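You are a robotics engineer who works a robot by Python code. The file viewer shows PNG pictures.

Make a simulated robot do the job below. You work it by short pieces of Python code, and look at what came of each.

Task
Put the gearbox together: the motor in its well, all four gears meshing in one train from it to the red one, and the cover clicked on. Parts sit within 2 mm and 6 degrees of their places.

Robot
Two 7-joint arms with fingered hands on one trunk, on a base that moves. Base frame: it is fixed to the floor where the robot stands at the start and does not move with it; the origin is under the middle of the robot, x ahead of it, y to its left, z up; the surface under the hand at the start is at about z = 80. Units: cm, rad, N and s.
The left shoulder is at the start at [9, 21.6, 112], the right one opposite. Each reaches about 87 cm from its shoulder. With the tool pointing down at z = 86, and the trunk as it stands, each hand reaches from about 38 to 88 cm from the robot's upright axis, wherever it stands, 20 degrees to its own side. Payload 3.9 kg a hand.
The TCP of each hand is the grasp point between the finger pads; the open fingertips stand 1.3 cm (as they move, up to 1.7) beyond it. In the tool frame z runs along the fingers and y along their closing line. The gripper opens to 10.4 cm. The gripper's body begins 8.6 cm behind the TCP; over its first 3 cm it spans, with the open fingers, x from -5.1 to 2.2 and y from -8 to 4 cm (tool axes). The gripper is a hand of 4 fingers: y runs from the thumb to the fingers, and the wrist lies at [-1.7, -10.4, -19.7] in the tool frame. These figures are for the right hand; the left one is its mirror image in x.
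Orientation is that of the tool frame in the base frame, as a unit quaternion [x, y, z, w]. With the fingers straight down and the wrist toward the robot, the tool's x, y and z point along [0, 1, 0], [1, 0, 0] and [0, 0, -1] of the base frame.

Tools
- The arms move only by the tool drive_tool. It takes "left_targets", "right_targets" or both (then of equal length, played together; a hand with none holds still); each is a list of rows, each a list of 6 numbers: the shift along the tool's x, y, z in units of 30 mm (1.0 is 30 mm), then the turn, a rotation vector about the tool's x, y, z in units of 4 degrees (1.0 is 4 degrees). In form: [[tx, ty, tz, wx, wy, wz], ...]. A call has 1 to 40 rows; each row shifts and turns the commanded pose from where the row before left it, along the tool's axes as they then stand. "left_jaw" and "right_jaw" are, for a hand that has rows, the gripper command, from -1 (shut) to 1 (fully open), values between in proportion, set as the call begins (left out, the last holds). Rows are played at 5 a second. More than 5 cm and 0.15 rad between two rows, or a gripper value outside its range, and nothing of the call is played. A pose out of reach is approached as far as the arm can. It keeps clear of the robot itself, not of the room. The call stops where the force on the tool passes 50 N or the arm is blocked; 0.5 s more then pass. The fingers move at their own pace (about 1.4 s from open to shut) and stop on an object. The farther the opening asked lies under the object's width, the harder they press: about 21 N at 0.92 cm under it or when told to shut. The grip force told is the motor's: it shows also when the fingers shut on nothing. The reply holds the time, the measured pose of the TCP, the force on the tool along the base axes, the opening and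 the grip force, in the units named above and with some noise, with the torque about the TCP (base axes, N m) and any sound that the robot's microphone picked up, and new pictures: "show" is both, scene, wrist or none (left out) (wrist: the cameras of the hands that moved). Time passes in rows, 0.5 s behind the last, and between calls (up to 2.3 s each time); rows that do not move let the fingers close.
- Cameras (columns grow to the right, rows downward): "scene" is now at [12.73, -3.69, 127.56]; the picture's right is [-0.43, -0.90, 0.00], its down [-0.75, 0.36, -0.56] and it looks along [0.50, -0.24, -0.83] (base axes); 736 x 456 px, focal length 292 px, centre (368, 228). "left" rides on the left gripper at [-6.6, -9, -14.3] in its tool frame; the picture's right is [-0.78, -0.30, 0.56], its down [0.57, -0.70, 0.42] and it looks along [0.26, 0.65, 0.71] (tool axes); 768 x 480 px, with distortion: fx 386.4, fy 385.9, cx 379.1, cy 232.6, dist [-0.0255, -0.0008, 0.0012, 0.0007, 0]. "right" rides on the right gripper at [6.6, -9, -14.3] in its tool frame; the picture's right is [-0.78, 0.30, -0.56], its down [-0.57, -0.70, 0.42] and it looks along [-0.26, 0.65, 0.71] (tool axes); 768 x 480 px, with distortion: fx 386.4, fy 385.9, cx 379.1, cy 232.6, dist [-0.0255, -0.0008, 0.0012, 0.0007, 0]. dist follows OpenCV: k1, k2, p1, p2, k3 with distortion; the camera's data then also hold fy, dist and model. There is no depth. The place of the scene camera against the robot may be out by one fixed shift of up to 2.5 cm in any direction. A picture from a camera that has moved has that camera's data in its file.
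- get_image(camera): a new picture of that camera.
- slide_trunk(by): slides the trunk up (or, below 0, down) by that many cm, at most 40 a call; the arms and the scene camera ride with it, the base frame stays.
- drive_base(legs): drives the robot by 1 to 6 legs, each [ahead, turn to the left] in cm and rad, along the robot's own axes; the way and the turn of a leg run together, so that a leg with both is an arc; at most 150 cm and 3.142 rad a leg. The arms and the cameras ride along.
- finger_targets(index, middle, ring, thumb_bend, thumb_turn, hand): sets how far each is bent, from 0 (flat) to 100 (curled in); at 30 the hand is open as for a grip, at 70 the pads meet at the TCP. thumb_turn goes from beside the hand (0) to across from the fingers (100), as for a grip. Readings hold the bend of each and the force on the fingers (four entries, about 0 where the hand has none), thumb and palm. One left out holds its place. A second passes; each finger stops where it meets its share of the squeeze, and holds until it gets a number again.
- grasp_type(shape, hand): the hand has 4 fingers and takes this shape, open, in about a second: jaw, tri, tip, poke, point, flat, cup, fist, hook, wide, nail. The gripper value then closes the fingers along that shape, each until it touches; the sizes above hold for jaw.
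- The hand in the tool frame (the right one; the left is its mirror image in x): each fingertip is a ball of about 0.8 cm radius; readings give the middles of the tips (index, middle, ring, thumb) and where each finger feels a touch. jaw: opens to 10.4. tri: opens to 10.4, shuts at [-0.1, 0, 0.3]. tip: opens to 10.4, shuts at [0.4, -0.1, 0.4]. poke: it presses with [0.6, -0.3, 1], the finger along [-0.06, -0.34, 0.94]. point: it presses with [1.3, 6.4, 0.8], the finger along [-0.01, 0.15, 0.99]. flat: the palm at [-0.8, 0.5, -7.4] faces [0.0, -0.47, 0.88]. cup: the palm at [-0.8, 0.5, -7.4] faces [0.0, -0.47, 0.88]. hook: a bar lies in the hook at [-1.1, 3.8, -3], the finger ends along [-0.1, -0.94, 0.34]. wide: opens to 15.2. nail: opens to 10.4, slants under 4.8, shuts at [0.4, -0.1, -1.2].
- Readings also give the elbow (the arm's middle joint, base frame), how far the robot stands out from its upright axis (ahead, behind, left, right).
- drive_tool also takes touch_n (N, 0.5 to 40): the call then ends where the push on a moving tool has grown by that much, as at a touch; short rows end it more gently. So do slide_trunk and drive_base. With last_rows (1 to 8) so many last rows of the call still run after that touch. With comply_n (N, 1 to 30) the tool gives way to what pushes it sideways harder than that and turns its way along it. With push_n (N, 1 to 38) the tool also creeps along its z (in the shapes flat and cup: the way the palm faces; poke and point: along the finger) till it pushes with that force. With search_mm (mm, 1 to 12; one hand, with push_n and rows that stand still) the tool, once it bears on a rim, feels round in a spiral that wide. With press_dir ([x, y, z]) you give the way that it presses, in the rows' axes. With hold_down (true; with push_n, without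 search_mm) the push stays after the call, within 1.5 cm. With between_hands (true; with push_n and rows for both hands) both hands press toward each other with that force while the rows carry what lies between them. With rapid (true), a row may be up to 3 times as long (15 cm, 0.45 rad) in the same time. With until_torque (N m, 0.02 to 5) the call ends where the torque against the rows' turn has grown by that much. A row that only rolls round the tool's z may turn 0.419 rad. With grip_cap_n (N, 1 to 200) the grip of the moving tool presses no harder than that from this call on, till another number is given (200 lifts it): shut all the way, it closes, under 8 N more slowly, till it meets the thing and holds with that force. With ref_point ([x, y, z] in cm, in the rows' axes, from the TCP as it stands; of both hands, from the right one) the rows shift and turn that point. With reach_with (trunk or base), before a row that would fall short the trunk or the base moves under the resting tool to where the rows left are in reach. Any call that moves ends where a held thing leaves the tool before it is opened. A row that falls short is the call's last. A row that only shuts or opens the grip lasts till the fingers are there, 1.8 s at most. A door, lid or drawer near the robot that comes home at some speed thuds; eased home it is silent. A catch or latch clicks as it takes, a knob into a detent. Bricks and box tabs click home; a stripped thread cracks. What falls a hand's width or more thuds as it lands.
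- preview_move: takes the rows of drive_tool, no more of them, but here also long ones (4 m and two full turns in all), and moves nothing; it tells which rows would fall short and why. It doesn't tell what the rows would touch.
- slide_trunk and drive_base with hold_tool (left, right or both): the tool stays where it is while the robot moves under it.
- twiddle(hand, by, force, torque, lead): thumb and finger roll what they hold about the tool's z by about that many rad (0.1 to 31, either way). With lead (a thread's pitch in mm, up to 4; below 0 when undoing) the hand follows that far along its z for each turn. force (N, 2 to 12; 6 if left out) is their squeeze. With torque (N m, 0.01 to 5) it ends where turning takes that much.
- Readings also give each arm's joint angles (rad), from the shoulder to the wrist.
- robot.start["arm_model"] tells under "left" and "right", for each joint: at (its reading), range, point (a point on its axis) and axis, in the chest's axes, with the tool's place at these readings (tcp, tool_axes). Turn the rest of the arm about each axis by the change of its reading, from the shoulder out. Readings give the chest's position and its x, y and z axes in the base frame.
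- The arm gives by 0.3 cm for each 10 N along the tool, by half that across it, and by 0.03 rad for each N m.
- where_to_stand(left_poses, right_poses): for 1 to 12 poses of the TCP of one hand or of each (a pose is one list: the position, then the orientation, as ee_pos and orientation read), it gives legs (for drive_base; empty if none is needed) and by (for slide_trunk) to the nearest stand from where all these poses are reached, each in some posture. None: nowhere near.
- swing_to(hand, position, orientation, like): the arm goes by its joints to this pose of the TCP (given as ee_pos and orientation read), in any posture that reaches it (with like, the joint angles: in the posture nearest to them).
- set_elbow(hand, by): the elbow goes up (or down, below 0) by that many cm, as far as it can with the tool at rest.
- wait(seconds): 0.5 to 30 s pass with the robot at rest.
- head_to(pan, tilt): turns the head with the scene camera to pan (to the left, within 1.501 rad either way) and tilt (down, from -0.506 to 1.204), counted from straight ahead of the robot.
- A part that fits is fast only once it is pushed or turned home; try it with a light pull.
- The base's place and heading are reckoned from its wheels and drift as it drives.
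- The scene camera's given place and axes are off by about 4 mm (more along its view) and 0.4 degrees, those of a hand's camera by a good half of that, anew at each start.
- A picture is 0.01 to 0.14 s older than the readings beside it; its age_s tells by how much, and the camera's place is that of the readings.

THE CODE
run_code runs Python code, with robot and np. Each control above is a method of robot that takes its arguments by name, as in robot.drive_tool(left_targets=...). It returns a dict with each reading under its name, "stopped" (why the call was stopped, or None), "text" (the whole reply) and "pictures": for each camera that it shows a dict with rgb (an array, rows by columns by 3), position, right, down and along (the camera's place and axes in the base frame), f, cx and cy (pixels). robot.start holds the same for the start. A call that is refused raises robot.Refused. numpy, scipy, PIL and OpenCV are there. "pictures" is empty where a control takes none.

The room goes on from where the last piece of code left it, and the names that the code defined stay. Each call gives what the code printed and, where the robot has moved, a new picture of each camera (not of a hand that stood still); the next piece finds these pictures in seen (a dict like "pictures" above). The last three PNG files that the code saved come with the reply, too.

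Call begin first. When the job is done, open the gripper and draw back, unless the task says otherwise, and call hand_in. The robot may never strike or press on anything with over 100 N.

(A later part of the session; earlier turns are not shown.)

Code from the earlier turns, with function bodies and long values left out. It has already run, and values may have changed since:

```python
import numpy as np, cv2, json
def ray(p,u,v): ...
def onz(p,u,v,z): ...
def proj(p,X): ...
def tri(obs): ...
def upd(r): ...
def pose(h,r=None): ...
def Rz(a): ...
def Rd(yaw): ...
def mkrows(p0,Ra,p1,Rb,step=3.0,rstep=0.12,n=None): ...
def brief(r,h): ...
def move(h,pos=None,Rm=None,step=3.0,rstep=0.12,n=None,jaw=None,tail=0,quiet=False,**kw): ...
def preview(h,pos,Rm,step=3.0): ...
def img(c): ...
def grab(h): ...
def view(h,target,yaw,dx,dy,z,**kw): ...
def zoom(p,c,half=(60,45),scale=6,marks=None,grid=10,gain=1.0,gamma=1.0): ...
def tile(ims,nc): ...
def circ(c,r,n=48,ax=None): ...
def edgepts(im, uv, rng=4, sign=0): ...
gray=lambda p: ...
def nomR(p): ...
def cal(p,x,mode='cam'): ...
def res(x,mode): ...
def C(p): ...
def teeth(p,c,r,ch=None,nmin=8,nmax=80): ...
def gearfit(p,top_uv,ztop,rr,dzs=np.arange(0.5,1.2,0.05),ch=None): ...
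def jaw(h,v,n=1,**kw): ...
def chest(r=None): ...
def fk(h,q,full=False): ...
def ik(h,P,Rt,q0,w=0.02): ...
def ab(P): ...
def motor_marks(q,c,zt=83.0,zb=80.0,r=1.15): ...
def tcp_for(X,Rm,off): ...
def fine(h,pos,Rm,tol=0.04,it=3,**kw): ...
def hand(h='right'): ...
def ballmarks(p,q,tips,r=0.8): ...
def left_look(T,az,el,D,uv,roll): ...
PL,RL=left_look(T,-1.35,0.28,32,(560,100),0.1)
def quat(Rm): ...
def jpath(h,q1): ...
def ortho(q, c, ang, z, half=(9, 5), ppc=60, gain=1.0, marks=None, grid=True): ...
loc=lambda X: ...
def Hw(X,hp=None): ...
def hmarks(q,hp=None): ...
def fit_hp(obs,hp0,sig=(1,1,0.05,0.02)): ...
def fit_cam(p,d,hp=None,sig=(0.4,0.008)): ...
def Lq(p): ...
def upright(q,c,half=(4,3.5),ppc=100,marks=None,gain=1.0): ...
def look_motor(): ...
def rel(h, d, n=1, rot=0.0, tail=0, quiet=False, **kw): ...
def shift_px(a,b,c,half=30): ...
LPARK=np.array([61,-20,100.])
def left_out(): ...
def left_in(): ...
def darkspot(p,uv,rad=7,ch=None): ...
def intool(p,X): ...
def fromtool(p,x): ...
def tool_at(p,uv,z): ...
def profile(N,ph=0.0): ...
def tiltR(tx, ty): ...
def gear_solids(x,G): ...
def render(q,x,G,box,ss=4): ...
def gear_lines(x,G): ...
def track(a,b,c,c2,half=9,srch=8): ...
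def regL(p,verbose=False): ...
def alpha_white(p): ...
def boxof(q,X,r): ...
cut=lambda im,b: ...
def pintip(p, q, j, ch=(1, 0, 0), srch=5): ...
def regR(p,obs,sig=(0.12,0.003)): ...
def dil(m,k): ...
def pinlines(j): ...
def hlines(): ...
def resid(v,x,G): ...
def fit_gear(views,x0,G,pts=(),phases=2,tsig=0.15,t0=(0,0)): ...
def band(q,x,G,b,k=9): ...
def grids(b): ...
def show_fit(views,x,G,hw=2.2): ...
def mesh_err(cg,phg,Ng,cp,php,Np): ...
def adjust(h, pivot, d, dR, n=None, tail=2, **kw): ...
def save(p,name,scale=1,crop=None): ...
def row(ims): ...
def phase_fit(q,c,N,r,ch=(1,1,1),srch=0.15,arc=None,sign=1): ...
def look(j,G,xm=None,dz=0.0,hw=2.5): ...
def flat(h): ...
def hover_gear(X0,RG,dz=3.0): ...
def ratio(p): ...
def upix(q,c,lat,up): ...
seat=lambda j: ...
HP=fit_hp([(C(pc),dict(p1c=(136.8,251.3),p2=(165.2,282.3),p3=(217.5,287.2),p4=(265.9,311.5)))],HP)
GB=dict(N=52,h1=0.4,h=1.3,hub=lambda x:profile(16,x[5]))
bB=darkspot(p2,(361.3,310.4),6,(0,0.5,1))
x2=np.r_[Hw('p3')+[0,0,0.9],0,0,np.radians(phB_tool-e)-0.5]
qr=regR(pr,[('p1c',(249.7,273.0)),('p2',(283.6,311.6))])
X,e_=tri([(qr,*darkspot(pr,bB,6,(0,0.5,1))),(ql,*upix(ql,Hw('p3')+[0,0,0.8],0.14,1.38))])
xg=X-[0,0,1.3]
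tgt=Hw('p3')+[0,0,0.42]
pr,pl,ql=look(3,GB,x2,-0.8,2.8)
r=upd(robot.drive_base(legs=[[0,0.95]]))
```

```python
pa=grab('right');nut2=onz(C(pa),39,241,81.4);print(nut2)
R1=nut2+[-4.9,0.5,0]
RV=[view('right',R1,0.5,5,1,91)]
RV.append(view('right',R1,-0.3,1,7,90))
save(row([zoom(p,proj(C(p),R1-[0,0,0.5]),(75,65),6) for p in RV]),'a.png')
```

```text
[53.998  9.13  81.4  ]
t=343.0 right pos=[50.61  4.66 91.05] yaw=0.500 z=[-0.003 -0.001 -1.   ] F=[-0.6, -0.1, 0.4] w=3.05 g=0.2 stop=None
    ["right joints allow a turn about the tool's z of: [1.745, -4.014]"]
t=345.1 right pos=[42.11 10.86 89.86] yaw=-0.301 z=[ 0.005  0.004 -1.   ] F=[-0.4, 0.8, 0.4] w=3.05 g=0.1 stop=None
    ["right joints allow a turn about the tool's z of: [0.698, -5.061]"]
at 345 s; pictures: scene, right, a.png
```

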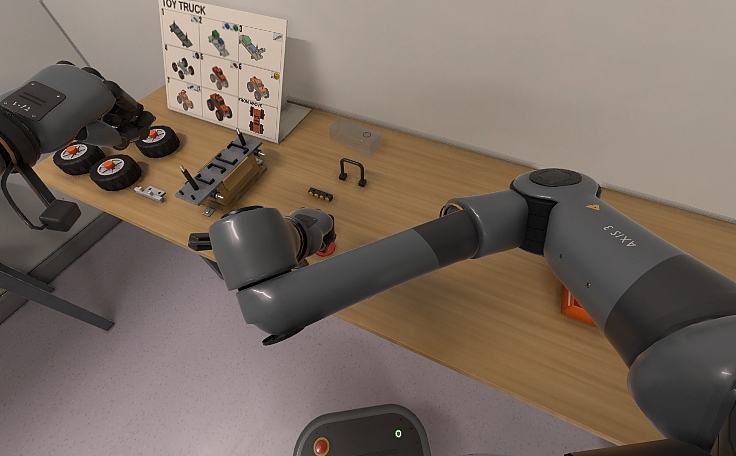

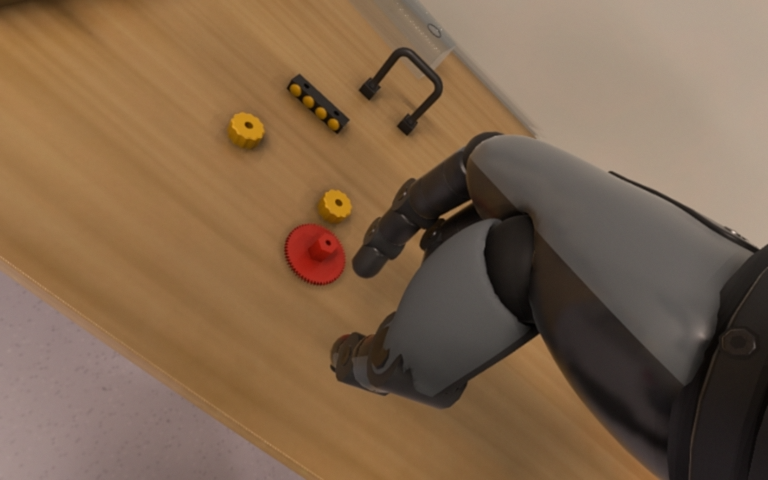

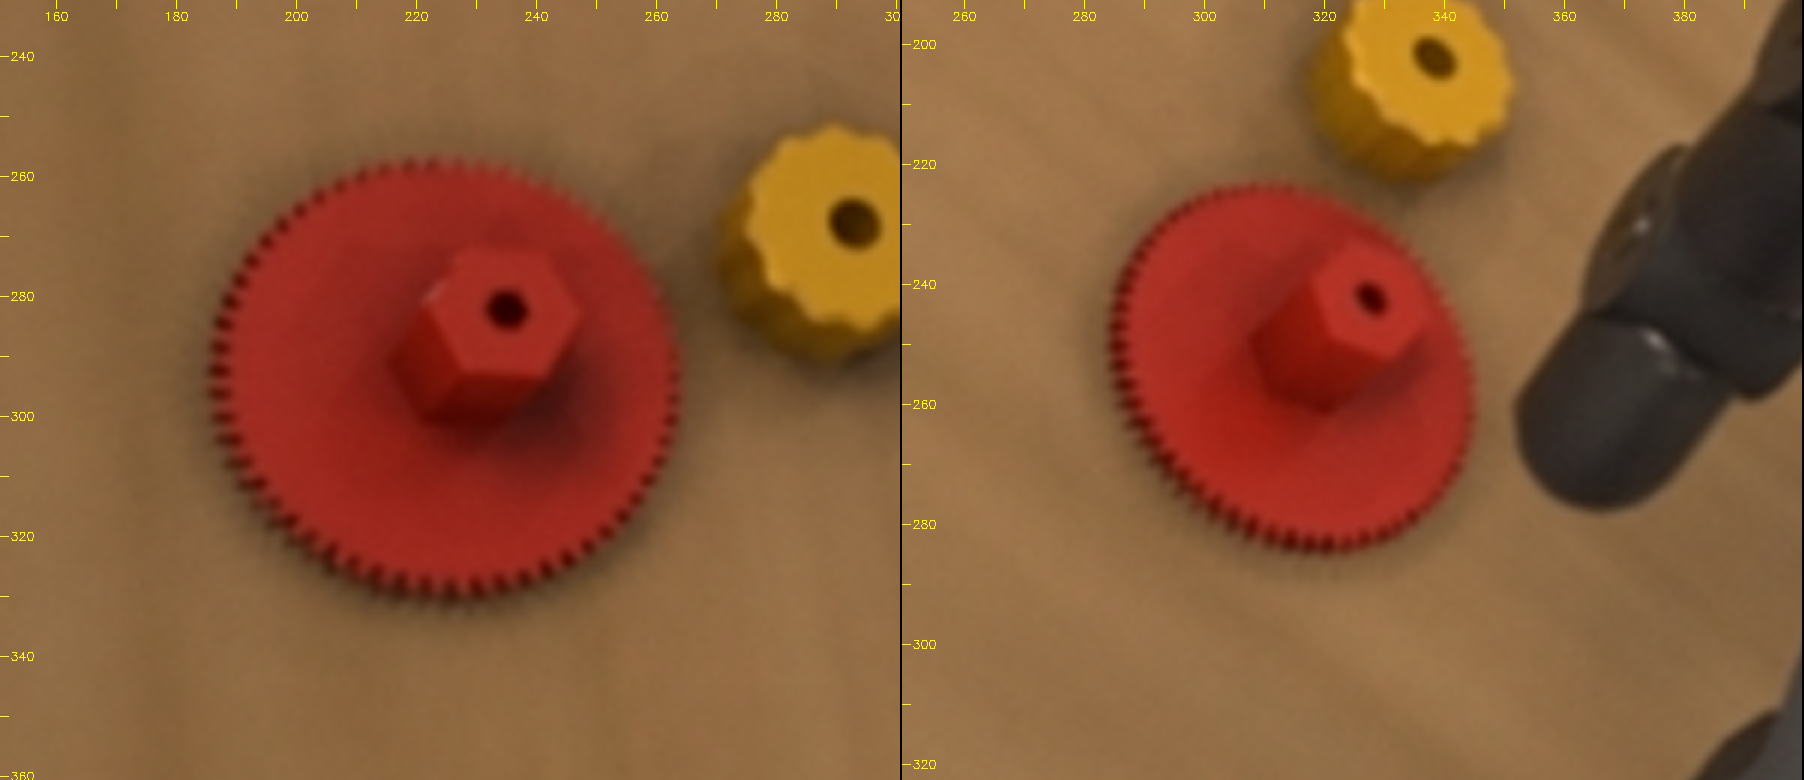

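```python
Rt_,e_=tri([(C(RV[0]),234.9,282.1),(C(RV[1]),327.8,242.2)]);print(Rt_,e_)
hexc=[onz(C(RV[0]),u,v,Rt_[2]) for u,v in[(226.7,293.5),(240.5,293.3),(247.5,282.3),(241.3,272),(228,272),(221,281.8)]]
for h_ in hexc: d=h_-onz(C(RV[0]),234.9,282.1,Rt_[2]);print(np.linalg.norm(d).round(2),np.degrees(np.arctan2(d[1],d[0])).round(1))
for p in RV:
    c=onz(C(p),*([234.9,282.1] if p is RV[0] else [327.8,242.2]),Rt_[2]);print(phase_fit(C(p),np.r_[c[:2],80.45],60,2.4,(1,0,0),srch=0.2),c)
print('nut',tri([(C(RV[0]),293,268),(C(RV[1]),338.3,202.2)]))
```

```text
[49.656 10.045 81.972] [0.07956089947770342, 0.07956089947770378]
0.9 -152.4
0.79 -93.9
0.78 -27.3
0.8 30.8
0.77 94.0
0.83 152.3
(np.float64(7.884298025324065), np.float64(1.2123424774228588), array([49.499,  9.939, 80.45 ])) [49.574 10.014 81.972]
(np.float64(3.5636884859317366), np.float64(0.5921993034175115), array([49.545, 10.131, 80.45 ])) [49.745 10.056 81.972]
nut (array([54.189,  9.299, 81.14 ]), [0.0700459462874891, 0.070045946287498])
at 345 s; pictures: none, as the robot has not moved
```

```python
R1=np.array([49.55,10.05,82.1])
r=jaw('right',-0.26,1)
RG=Rd(0.7)
Pg=tcp_for([R1[0],R1[1],81.0],RG,[0.42,-0.1,0.35])
r=move('right',Pg+[0,0,9],RG,step=2)
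r=move('right',Pg+[0,0,3],RG,step=1.5,touch_n=3,tail=2);hand()
p=grab('right')
b=darkspot(p,proj(C(p),R1),7);b=darkspot(p,b,6);X=onz(C(p),*b,82.1);print(b,X,intool(p,X))
a,ph,cg=phase_fit(C(p),np.r_[X[:2],80.45],60,2.4,(1,0,0),srch=0.2);print(a,ph,cg,intool(p,cg))
def hexp(a0): return np.array([[0.81*np.cos(a0+k*np.pi/3),0.81*np.sin(a0+k*np.pi/3)] for k in range(6)])
GR=dict(N=60,h1=0.4,h=2.1,hub=lambda x:hexp(x[5]+GR['a0']),a0=np.radians(30))
save(zoom(p,(330,320),(70,70),6,[proj(C(p),l) for l in gear_lines(np.r_[cg[:2],80.05,0,0,np.radians(ph)],GR)],gain=1.5),'a.png')
```

```text
t=348.0 right pos=[49.84  9.69 90.49] yaw=0.702 z=[ 0.    -0.004 -1.   ] F=[-0.6, 0.6, 0.0] w=3.77 g=0.2 stop=None
    ["right joints allow a turn about the tool's z of: [1.92, -3.84]"]
t=351.0 right pos=[49.84  9.87 84.36] yaw=0.700 z=[-0.002 -0.004 -1.   ] F=[0.6, -0.1, 0.6] w=3.77 g=0.2 stop=None
    ["right joints allow a turn about the tool's z of: [2.094, -0.698]"]
  tips [[0.9, 2.61, 0.36], [-1.1, -0.41, -4.58], [-3.02, -0.75, -5.39], [-0.04, -2.84, 0.28]] ff [0.0, 0.0, 0.1, 0.0, 0.0, 0.0] w 3.77 g 0.2 []
[341.385 315.498] [49.64  10.129 82.1  ] [0.331 0.022 2.259]
7.951547458990687 1.2741329549868274 [49.565 10.104 80.45 ] [ 0.363 -0.045  3.91 ]
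at 351 s; pictures: scene, right, a.png
```

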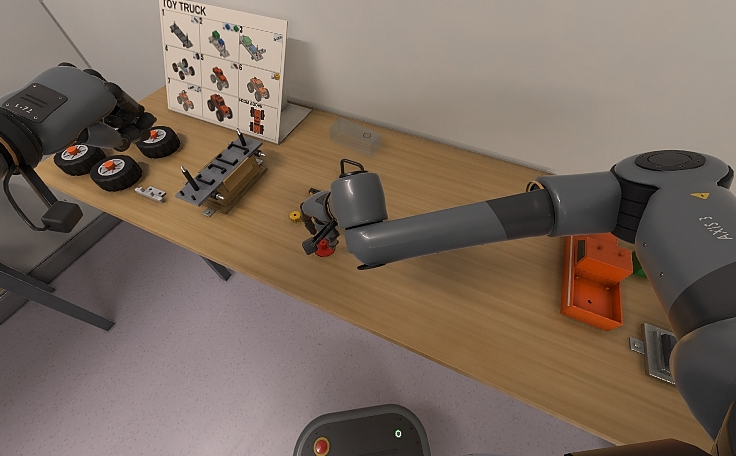

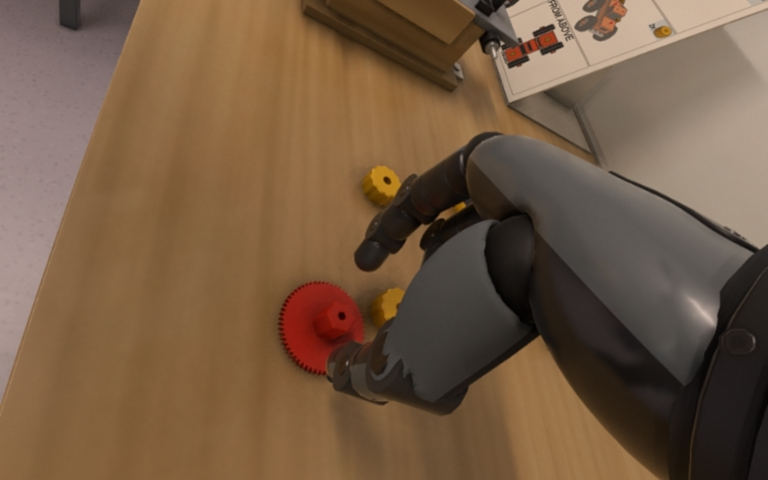

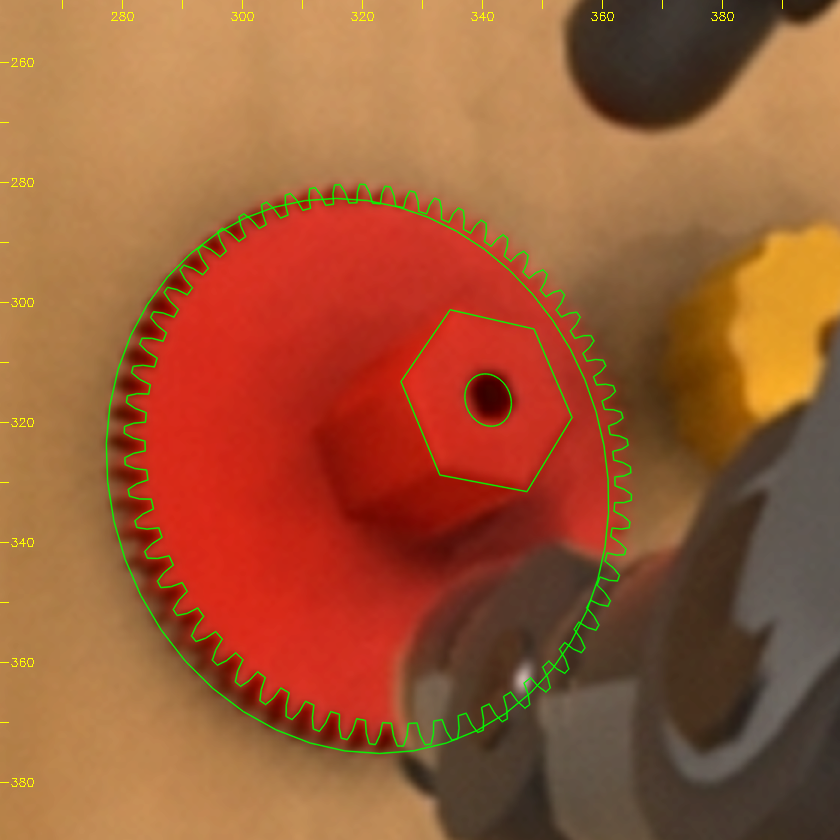

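```python
GR['h']=2.17
r=rel('right',RG[:,1]*0.05+[0,0,-1.9],n=4,touch_n=3)
r=rel('right',[0,0,-1.5],n=14,touch_n=2.0,tail=1);hand()
p=grab('right')
b=darkspot(p,proj(C(p),np.r_[cg[:2],82.22]),7);b=darkspot(p,b,6);print(b,[tool_at(p,b,z) for z in(-0.95,-0.85,-0.75)])
save(zoom(p,(355,305),(60,60),7,[(b,(0,255,0))],gain=1.4),'a.png')
```

```text
t=352.3 right pos=[50.06  9.93 82.39] yaw=0.702 z=[-0.002 -0.004 -1.   ] F=[0.6, 0.5, 0.4] w=3.77 g=0.0 stop=None
    ["right joints allow a turn about the tool's z of: [2.094, -0.698]"]
t=355.4 right pos=[49.83  9.81 81.35] yaw=0.699 z=[ 0.    -0.004 -1.   ] F=[1.5, 0.2, 2.1] w=3.68 g=0.0 stop=stopped in row 13 (right hand): the force on the tool changed by as much as was asked; the commanded pose now lies on the row's line, as far along as the tool got
    ["right joints allow a turn about the tool's z of: [2.094, -0.698]", "stopped in row 13 (right hand): the force on the tool changed by as much as was asked; the commanded pose now lies on the row's line, as far along as the tool got"]
  tips [[0.93, 2.58, 0.5], [-1.1, -0.41, -4.58], [-3.02, -0.75, -5.39], [-0.04, -2.84, 0.28]] ff [1.7, 0.0, 0.1, 0.1, 0.6, 0.0] w 3.68 g 0.0 [('right_touch', [[1.13, 2.48, 1.22], None, None, [0.11, -2.37, 0.98]])]
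[374.63 298.64] [array([ 0.399, -0.184, -0.95 ]), array([ 0.354, -0.116, -0.85 ]), array([ 0.309, -0.049, -0.75 ])]
at 355 s; pictures: scene, right, a.png
```

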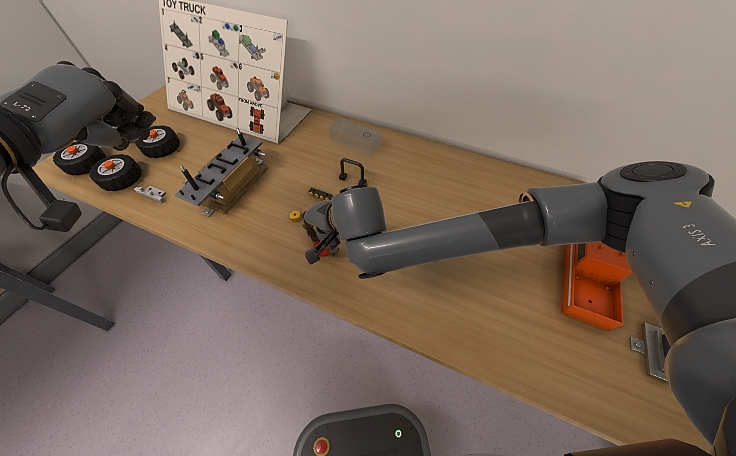

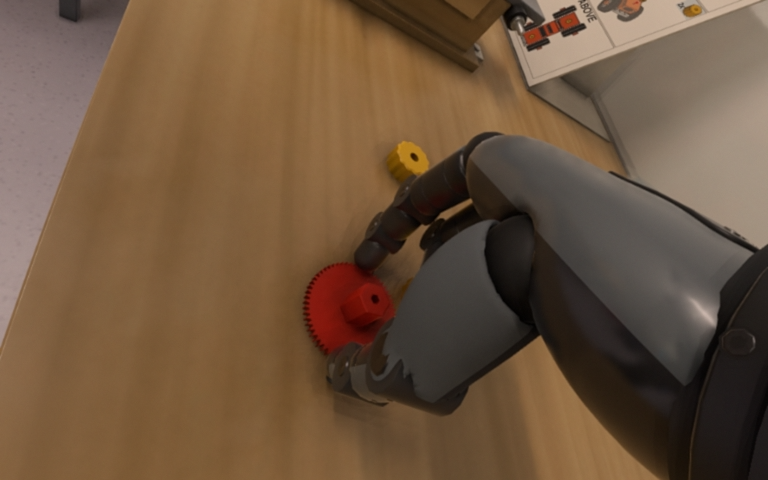

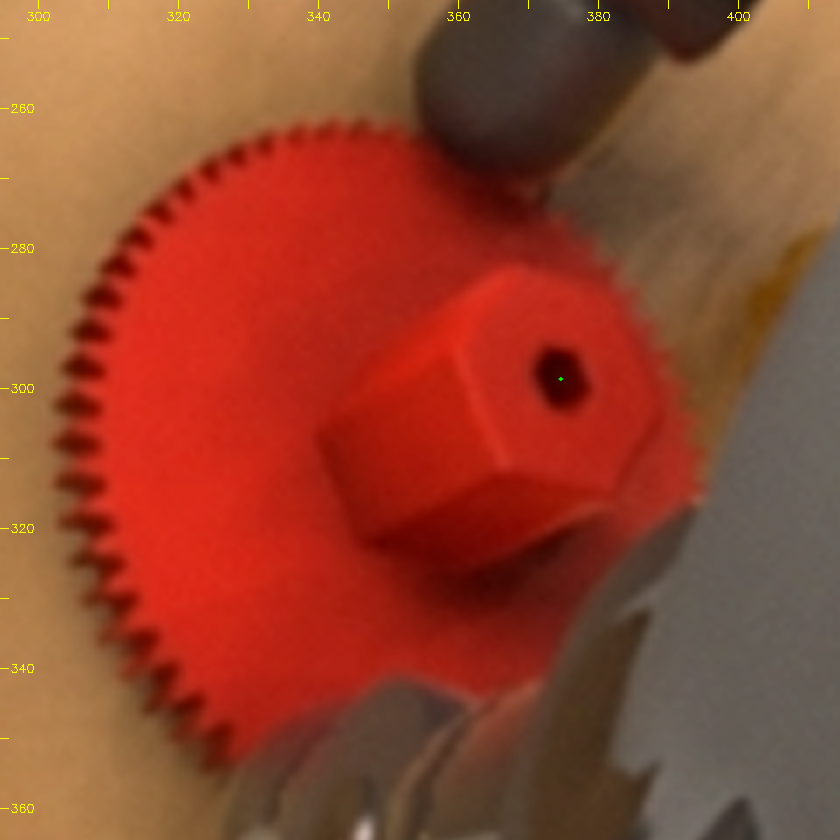

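```python
r=rel('right',[0,0,0.2],tail=1)
r=jaw('right',-1,3,grip_cap_n=5.5);brief(r,'right');hand()
p1=grab('right')
r=rel('right',[0,0,2.4],n=4,tail=2);hand()
p2=grab('right')
save(tile([zoom(p_,(350,310),(60,60),7,gain=1.4) for p_ in(p1,p2)],2),'a.png')
```

```text
t=356.1 right pos=[49.88  9.92 81.44] yaw=0.699 z=[ 0.    -0.004 -1.   ] F=[-0.1, -0.2, 0.0] w=3.89 g=0.0 stop=None
    ["right joints allow a turn about the tool's z of: [2.094, -0.698]"]
t=357.4 right pos=[49.8   9.82 81.53] yaw=0.700 z=[-0.002 -0.004 -1.   ] F=[0.1, 0.0, 3.1] w=2.64 g=5.3 stop=None
    ["right joints allow a turn about the tool's z of: [2.094, -0.698]"]
  tips [[0.96, 2.17, 0.37], [-1.1, -0.4, -4.96], [-3.05, -0.74, -5.67], [-0.01, -2.15, 0.36]] ff [6.5, 0.0, 0.0, 0.1, 4.6, 0.0] w 2.64 g 5.3 [('right_touch', [[0.49, 2.2, 1.18], None, None, [0.41, -2.52, 1.32]])]
t=358.8 right pos=[49.77  9.77 83.82] yaw=0.697 z=[-0.002 -0.004 -1.   ] F=[0.0, 0.0, 0.5] w=2.62 g=5.4 stop=None
    ["right joints allow a turn about the tool's z of: [2.094, -0.698]"]
  tips [[0.96, 2.17, 0.37], [-1.11, -0.23, -5.6], [-3.02, -0.58, -6.22], [-0.01, -2.15, 0.36]] ff [4.8, 0.0, 0.1, 0.0, 4.5, 0.0] w 2.62 g 5.4 [('right_touch', [[0.45, 2.13, 1.23], None, None, [0.31, -2.36, 1.28]])]
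at 359 s; pictures: scene, right, a.png
```

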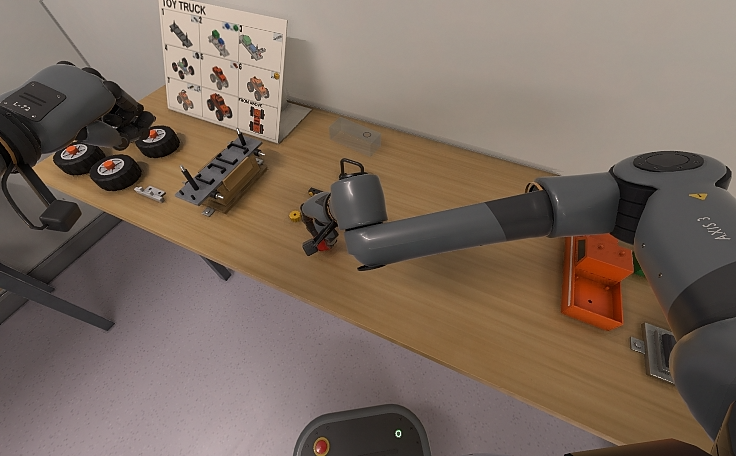

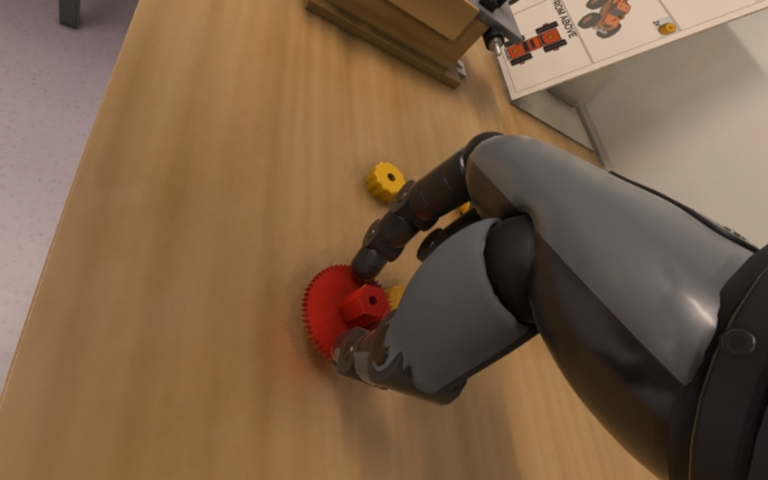

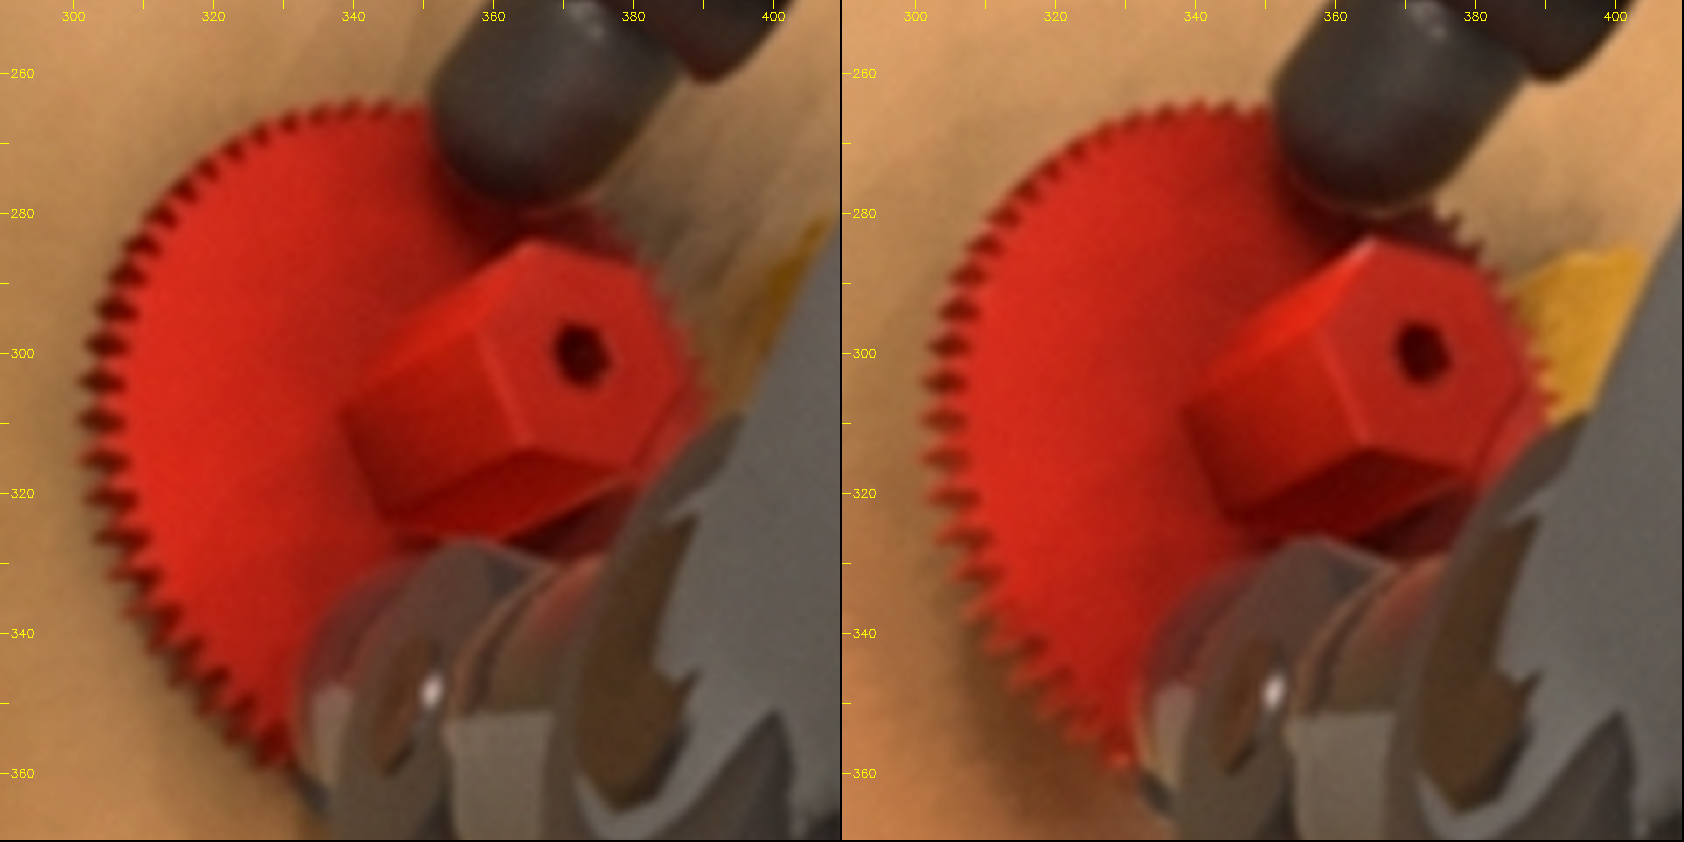

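```python
r=rel('right',[0,0,8],n=6)
r=move('right',[56,-6,100],Rd(0.35),step=2,tail=1);hand()
p2=grab('right');q2=C(p2)
bR=darkspot(p2,(372.6,300),6,(1,0,0));print(bR)
x=np.r_[fromtool(p2,tool_at(p2,bR,-0.7))-[0,0,GR['h']],0,0,np.radians(1.2)-0.35]
br=boxof(q2,x[:3]+[0,0,.5],62);U,V=grids(br);im=p2['rgb'].astype(float);I=cut(im[...,1]/im[...,0],br)
Ar=np.clip((0.68-I)/(0.68-0.22),0,1);Wr=band(q2,x,GR,br,7)&(((U<348)&(V<354))|((U>378)&(V>281)&(V<306)))
x=fit_gear([(q2,Ar,Wr,br)],x,GR,[(q2,GR['h'],bR,2)],phases=2,tsig=0.02)
GOFF=intool(p2,x[:3]);phR_tool=np.degrees(x[5]-np.arctan2(p2['tool'][1][1,1],p2['tool'][1][0,1]));print(GOFF,phR_tool)
save(zoom(p2,(345,312),(55,55),8,[proj(q2,l) for l in gear_lines(x,GR)],gain=1.5),'b.png')
r=upd(robot.drive_base(legs=[[0,-0.95]]))
print(r['stopped'],r['robot x, y, heading']);brief(r,'right');hand()
pc=view('right',HP,-0.5,8,0,95,step=2)
save(zoom(pc,(190,300),(150,105),6,[proj(C(pc),l) for l in hlines()],gain=1.5),'a.png')
```

```text
t=360.4 right pos=[49.71  9.82 91.91] yaw=0.697 z=[-0.002 -0.004 -1.   ] F=[0.7, 0.0, -0.7] w=2.62 g=5.0 stop=None
    ["right joints allow a turn about the tool's z of: [1.92, -3.84]"]
t=363.0 right pos=[56.23 -5.96 99.92] yaw=0.355 z=[ 0.002  0.006 -1.   ] F=[0.1, 0.7, -0.9] w=2.63 g=5.7 stop=None
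    ["right joints allow a turn about the tool's z of: [1.92, -3.84]"]
  tips [[0.96, 2.17, 0.37], [-1.11, -0.23, -5.6], [-3.02, -0.58, -6.22], [-0.01, -2.15, 0.36]] ff [4.5, 0.1, 0.0, 0.0, 4.6, 0.1] w 2.63 g 5.7 [('right_touch', [[0.38, 2.16, 1.28], None, None, [0.28, -2.45, 1.25]])]
[372.113 299.948]
gear cost 3.0 pos [56.214 -5.744 98.107] tilt deg [1.125 0.057] phase -18.5
[0.199 0.053 1.815] -38.87375898625993
None [0.35, -0.22, -0.789]
t=365.9 right pos=[ 28.52 -48.83 100.11] yaw=-0.590 z=[ 0.002  0.001 -1.   ] F=[0.3, -0.2, -0.3] w=2.63 g=5.4 stop=None
  tips [[0.96, 2.17, 0.37], [-1.11, -0.23, -5.6], [-3.02, -0.58, -6.22], [-0.01, -2.15, 0.36]] ff [4.3, 0.0, 0.1, 0.0, 4.3, 0.0] w 2.63 g 5.4 [('right_touch', [[0.45, 2.31, 1.2], None, None, [0.24, -2.36, 1.33]])]
t=368.6 right pos=[ 22.46 -64.4   94.93] yaw=-0.496 z=[ 0.003  0.002 -1.   ] F=[0.5, -0.5, -0.4] w=2.63 g=6.1 stop=None
    ["right joints allow a turn about the tool's z of: [2.618, -3.142]"]
at 369 s; pictures: scene, right, left, b.png, a.png
```

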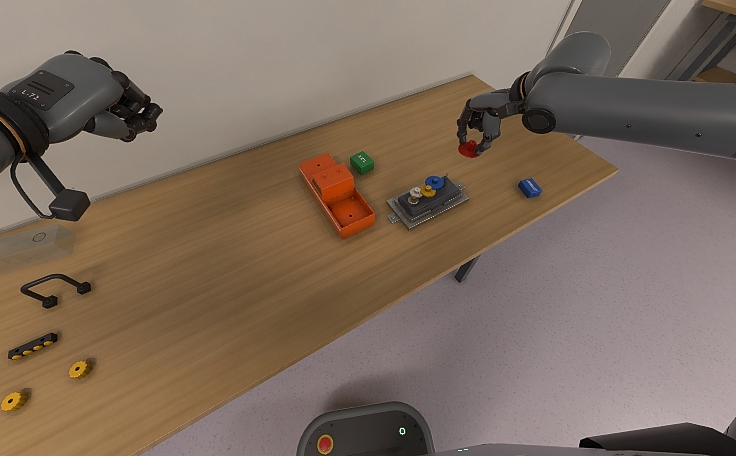

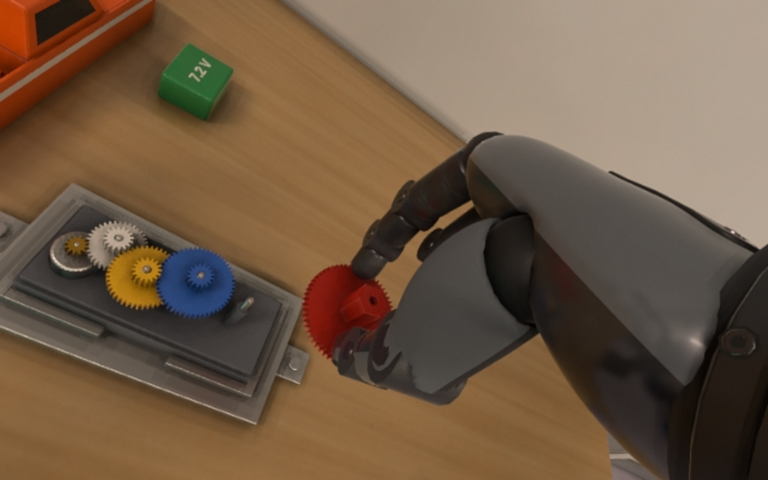

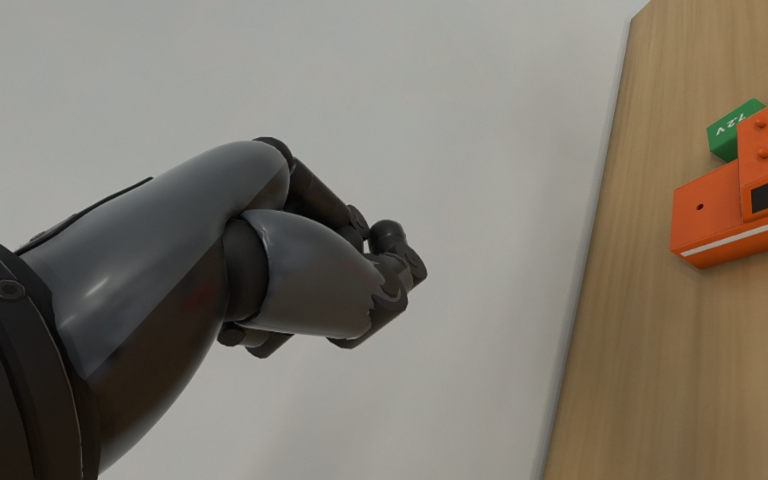

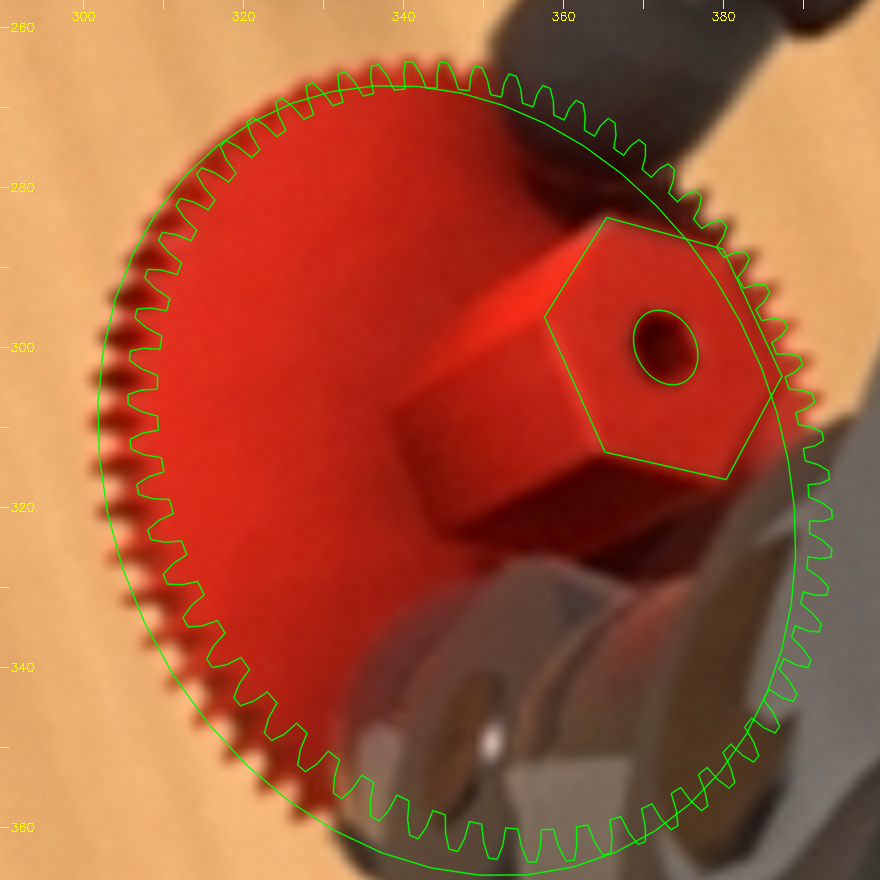

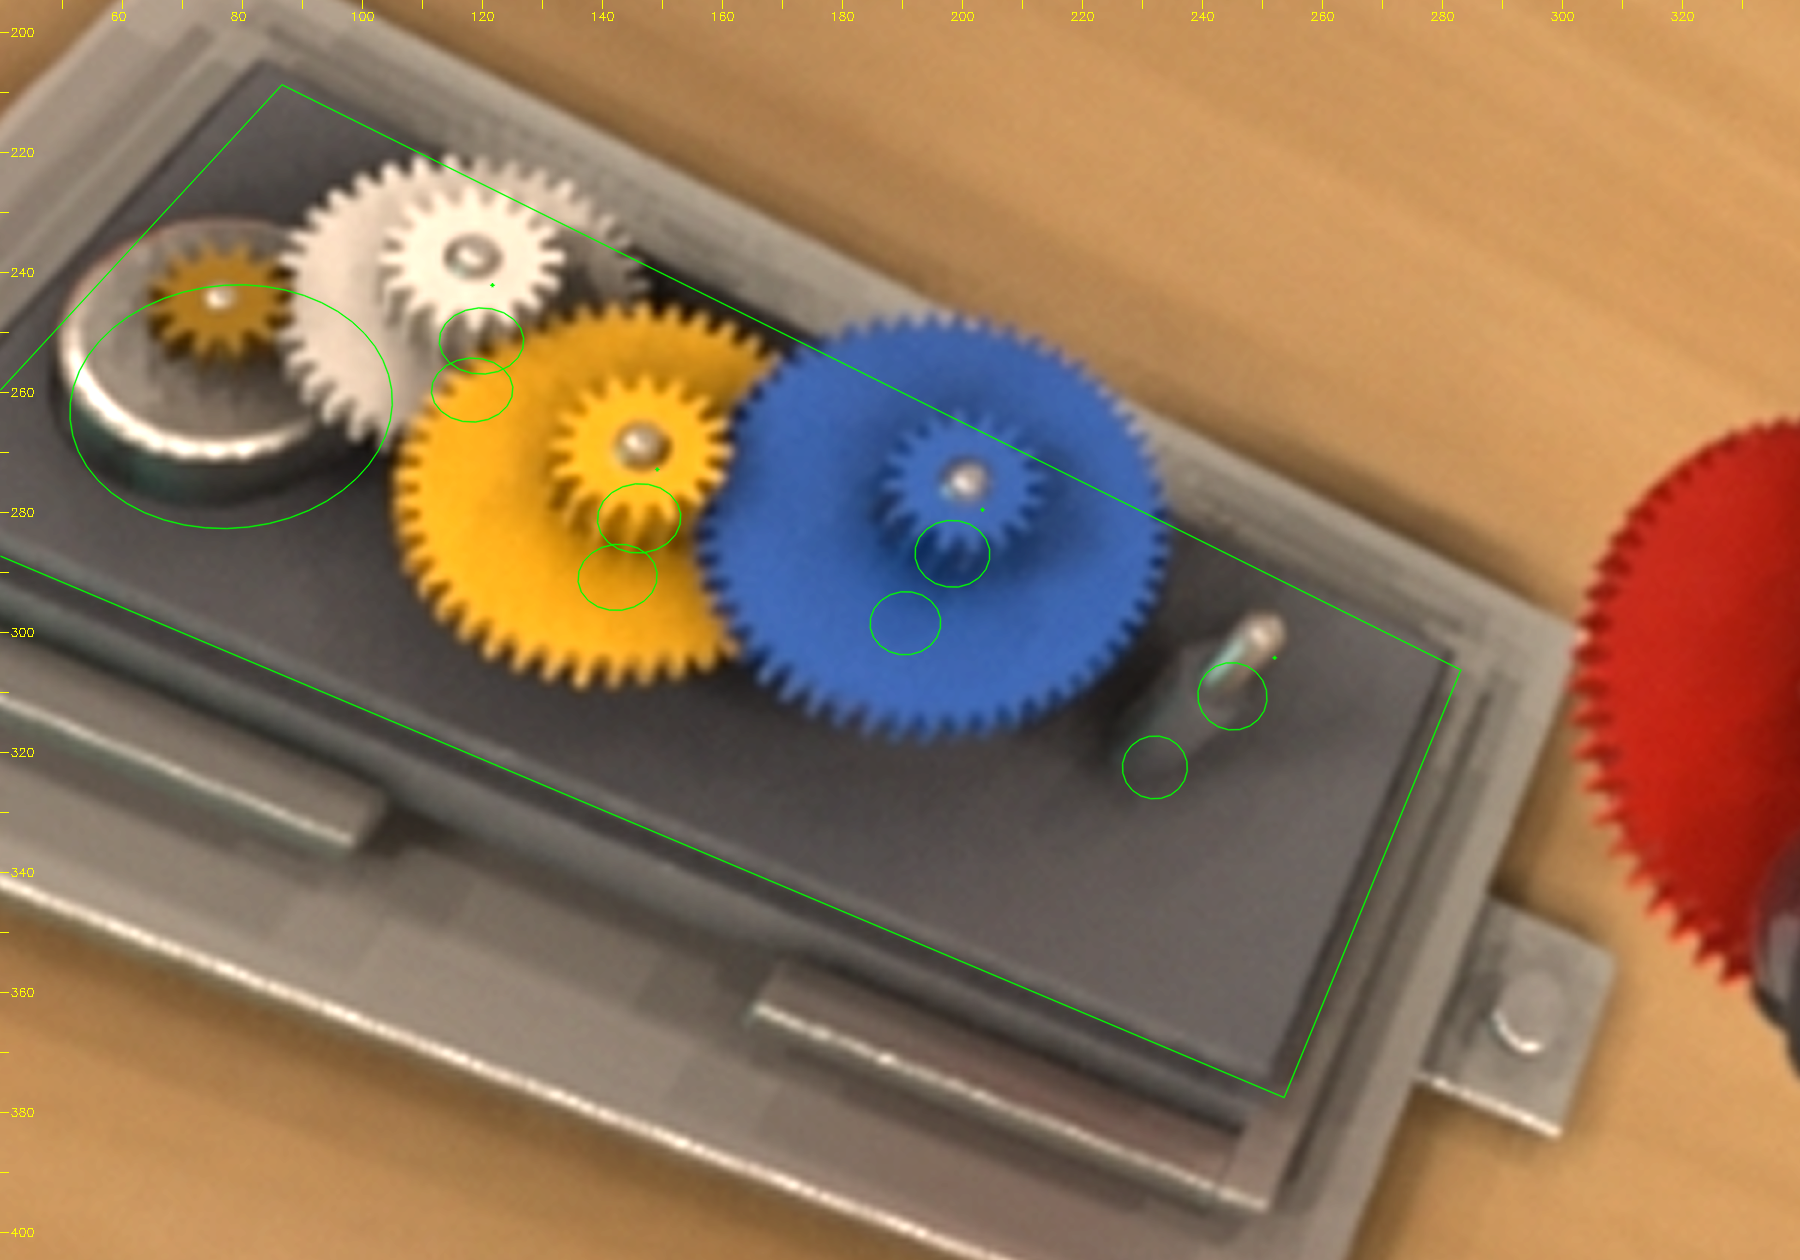

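```python
HP=fit_hp([(C(pc),dict(p1c=(118.2,237.3),p2=(146.3,268.7),p3=(200.4,274.8),p4=(250.2,300.5)))],HP)
a,phB,cB_=phase_fit(C(pc),seat(3)+[0,0,1.3],16,0.64,(0,0.5,1),srch=0.075);print(a,phB,cB_,seat(3))
GOFF=tool_at(p2,proj(q2,x[:3]),1.52);print(GOFF)
e=mesh_err(Hw('p4'),phR_tool+np.degrees(-0.5),60,Hw('p3'),phB,16);print(e)
RI=Rd(-0.5-np.radians(e))
r=move('right',tcp_for(Hw('p4')+[0,0,5.5],RI,GOFF),RI,step=2)
r=move('left',LPARK,RL)
left_in()
r=move('right',tcp_for(Hw('p4')+[0,0,0.9],RI,GOFF),RI,step=1,touch_n=2,tail=2);hand()
x2=np.r_[Hw('p4')+[0,0,0.9],0,0,np.radians(phR_tool-e)-0.5]
pr,pl,ql=look(4,GR,x2,1.2,3)
```

```text
hp [ 26.368 -57.294  83.284  -1.95 ] rms 0.41
14.880791834056257 10.765187579547726 [ 26.284 -58.401  86.844] [ 26.259 -58.426  85.544]
[ 0.312 -0.116  1.52 ]
2.8685519513821873
t=369.5 right pos=[ 24.69 -61.32  94.22] yaw=-0.553 z=[-0.004 -0.005 -1.   ] F=[0.4, 0.1, 0.0] w=2.63 g=5.7 stop=None
    ["right joints allow a turn about the tool's z of: [2.443, -3.316]"]
t=370.9 left pos=[ 60.84 -19.98  99.85] yaw=-1.447 z=[ 0.499 -0.437 -0.748] F=[0.5, -0.4, -0.6] w=0.0 g=0.1 stop=None
    ["left joints allow a turn about the tool's z of: [0.0, -2.269]"]
t=377.0 left pos=[ 34.42 -36.08  91.6 ] yaw=-1.444 z=[ 0.501 -0.433 -0.749] F=[-0.1, 0.2, 0.3] w=0.0 g=0.1 stop=None
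    ["left joints allow a turn about the tool's z of: [1.92, -1.745]"]
[0.75, 0.817, -1.464, 2.176, -0.531, -1.255, 1.274] [46.54, 8.31, 103.36]
t=379.4 right pos=[ 24.67 -61.57  89.47] yaw=-0.553 z=[ 0.003  0.002 -1.   ] F=[0.2, 0.3, -0.6] w=2.63 g=5.6 stop=None
    ["right joints allow a turn about the tool's z of: [2.443, -3.316]"]
  tips [[0.96, 2.17, 0.37], [-1.11, -0.23, -5.6], [-3.02, -0.58, -6.22], [-0.01, -2.15, 0.36]] ff [4.0, 0.1, 0.1, 0.0, 4.2, 0.1] w 2.63 g 5.6 [('right_touch', [[0.38, 2.21, 1.33], None, None, [0.2, -2.43, 1.35]])]
regL n 7 rms 0.13
at 379 s; pictures: scene, right, left, a.png
```

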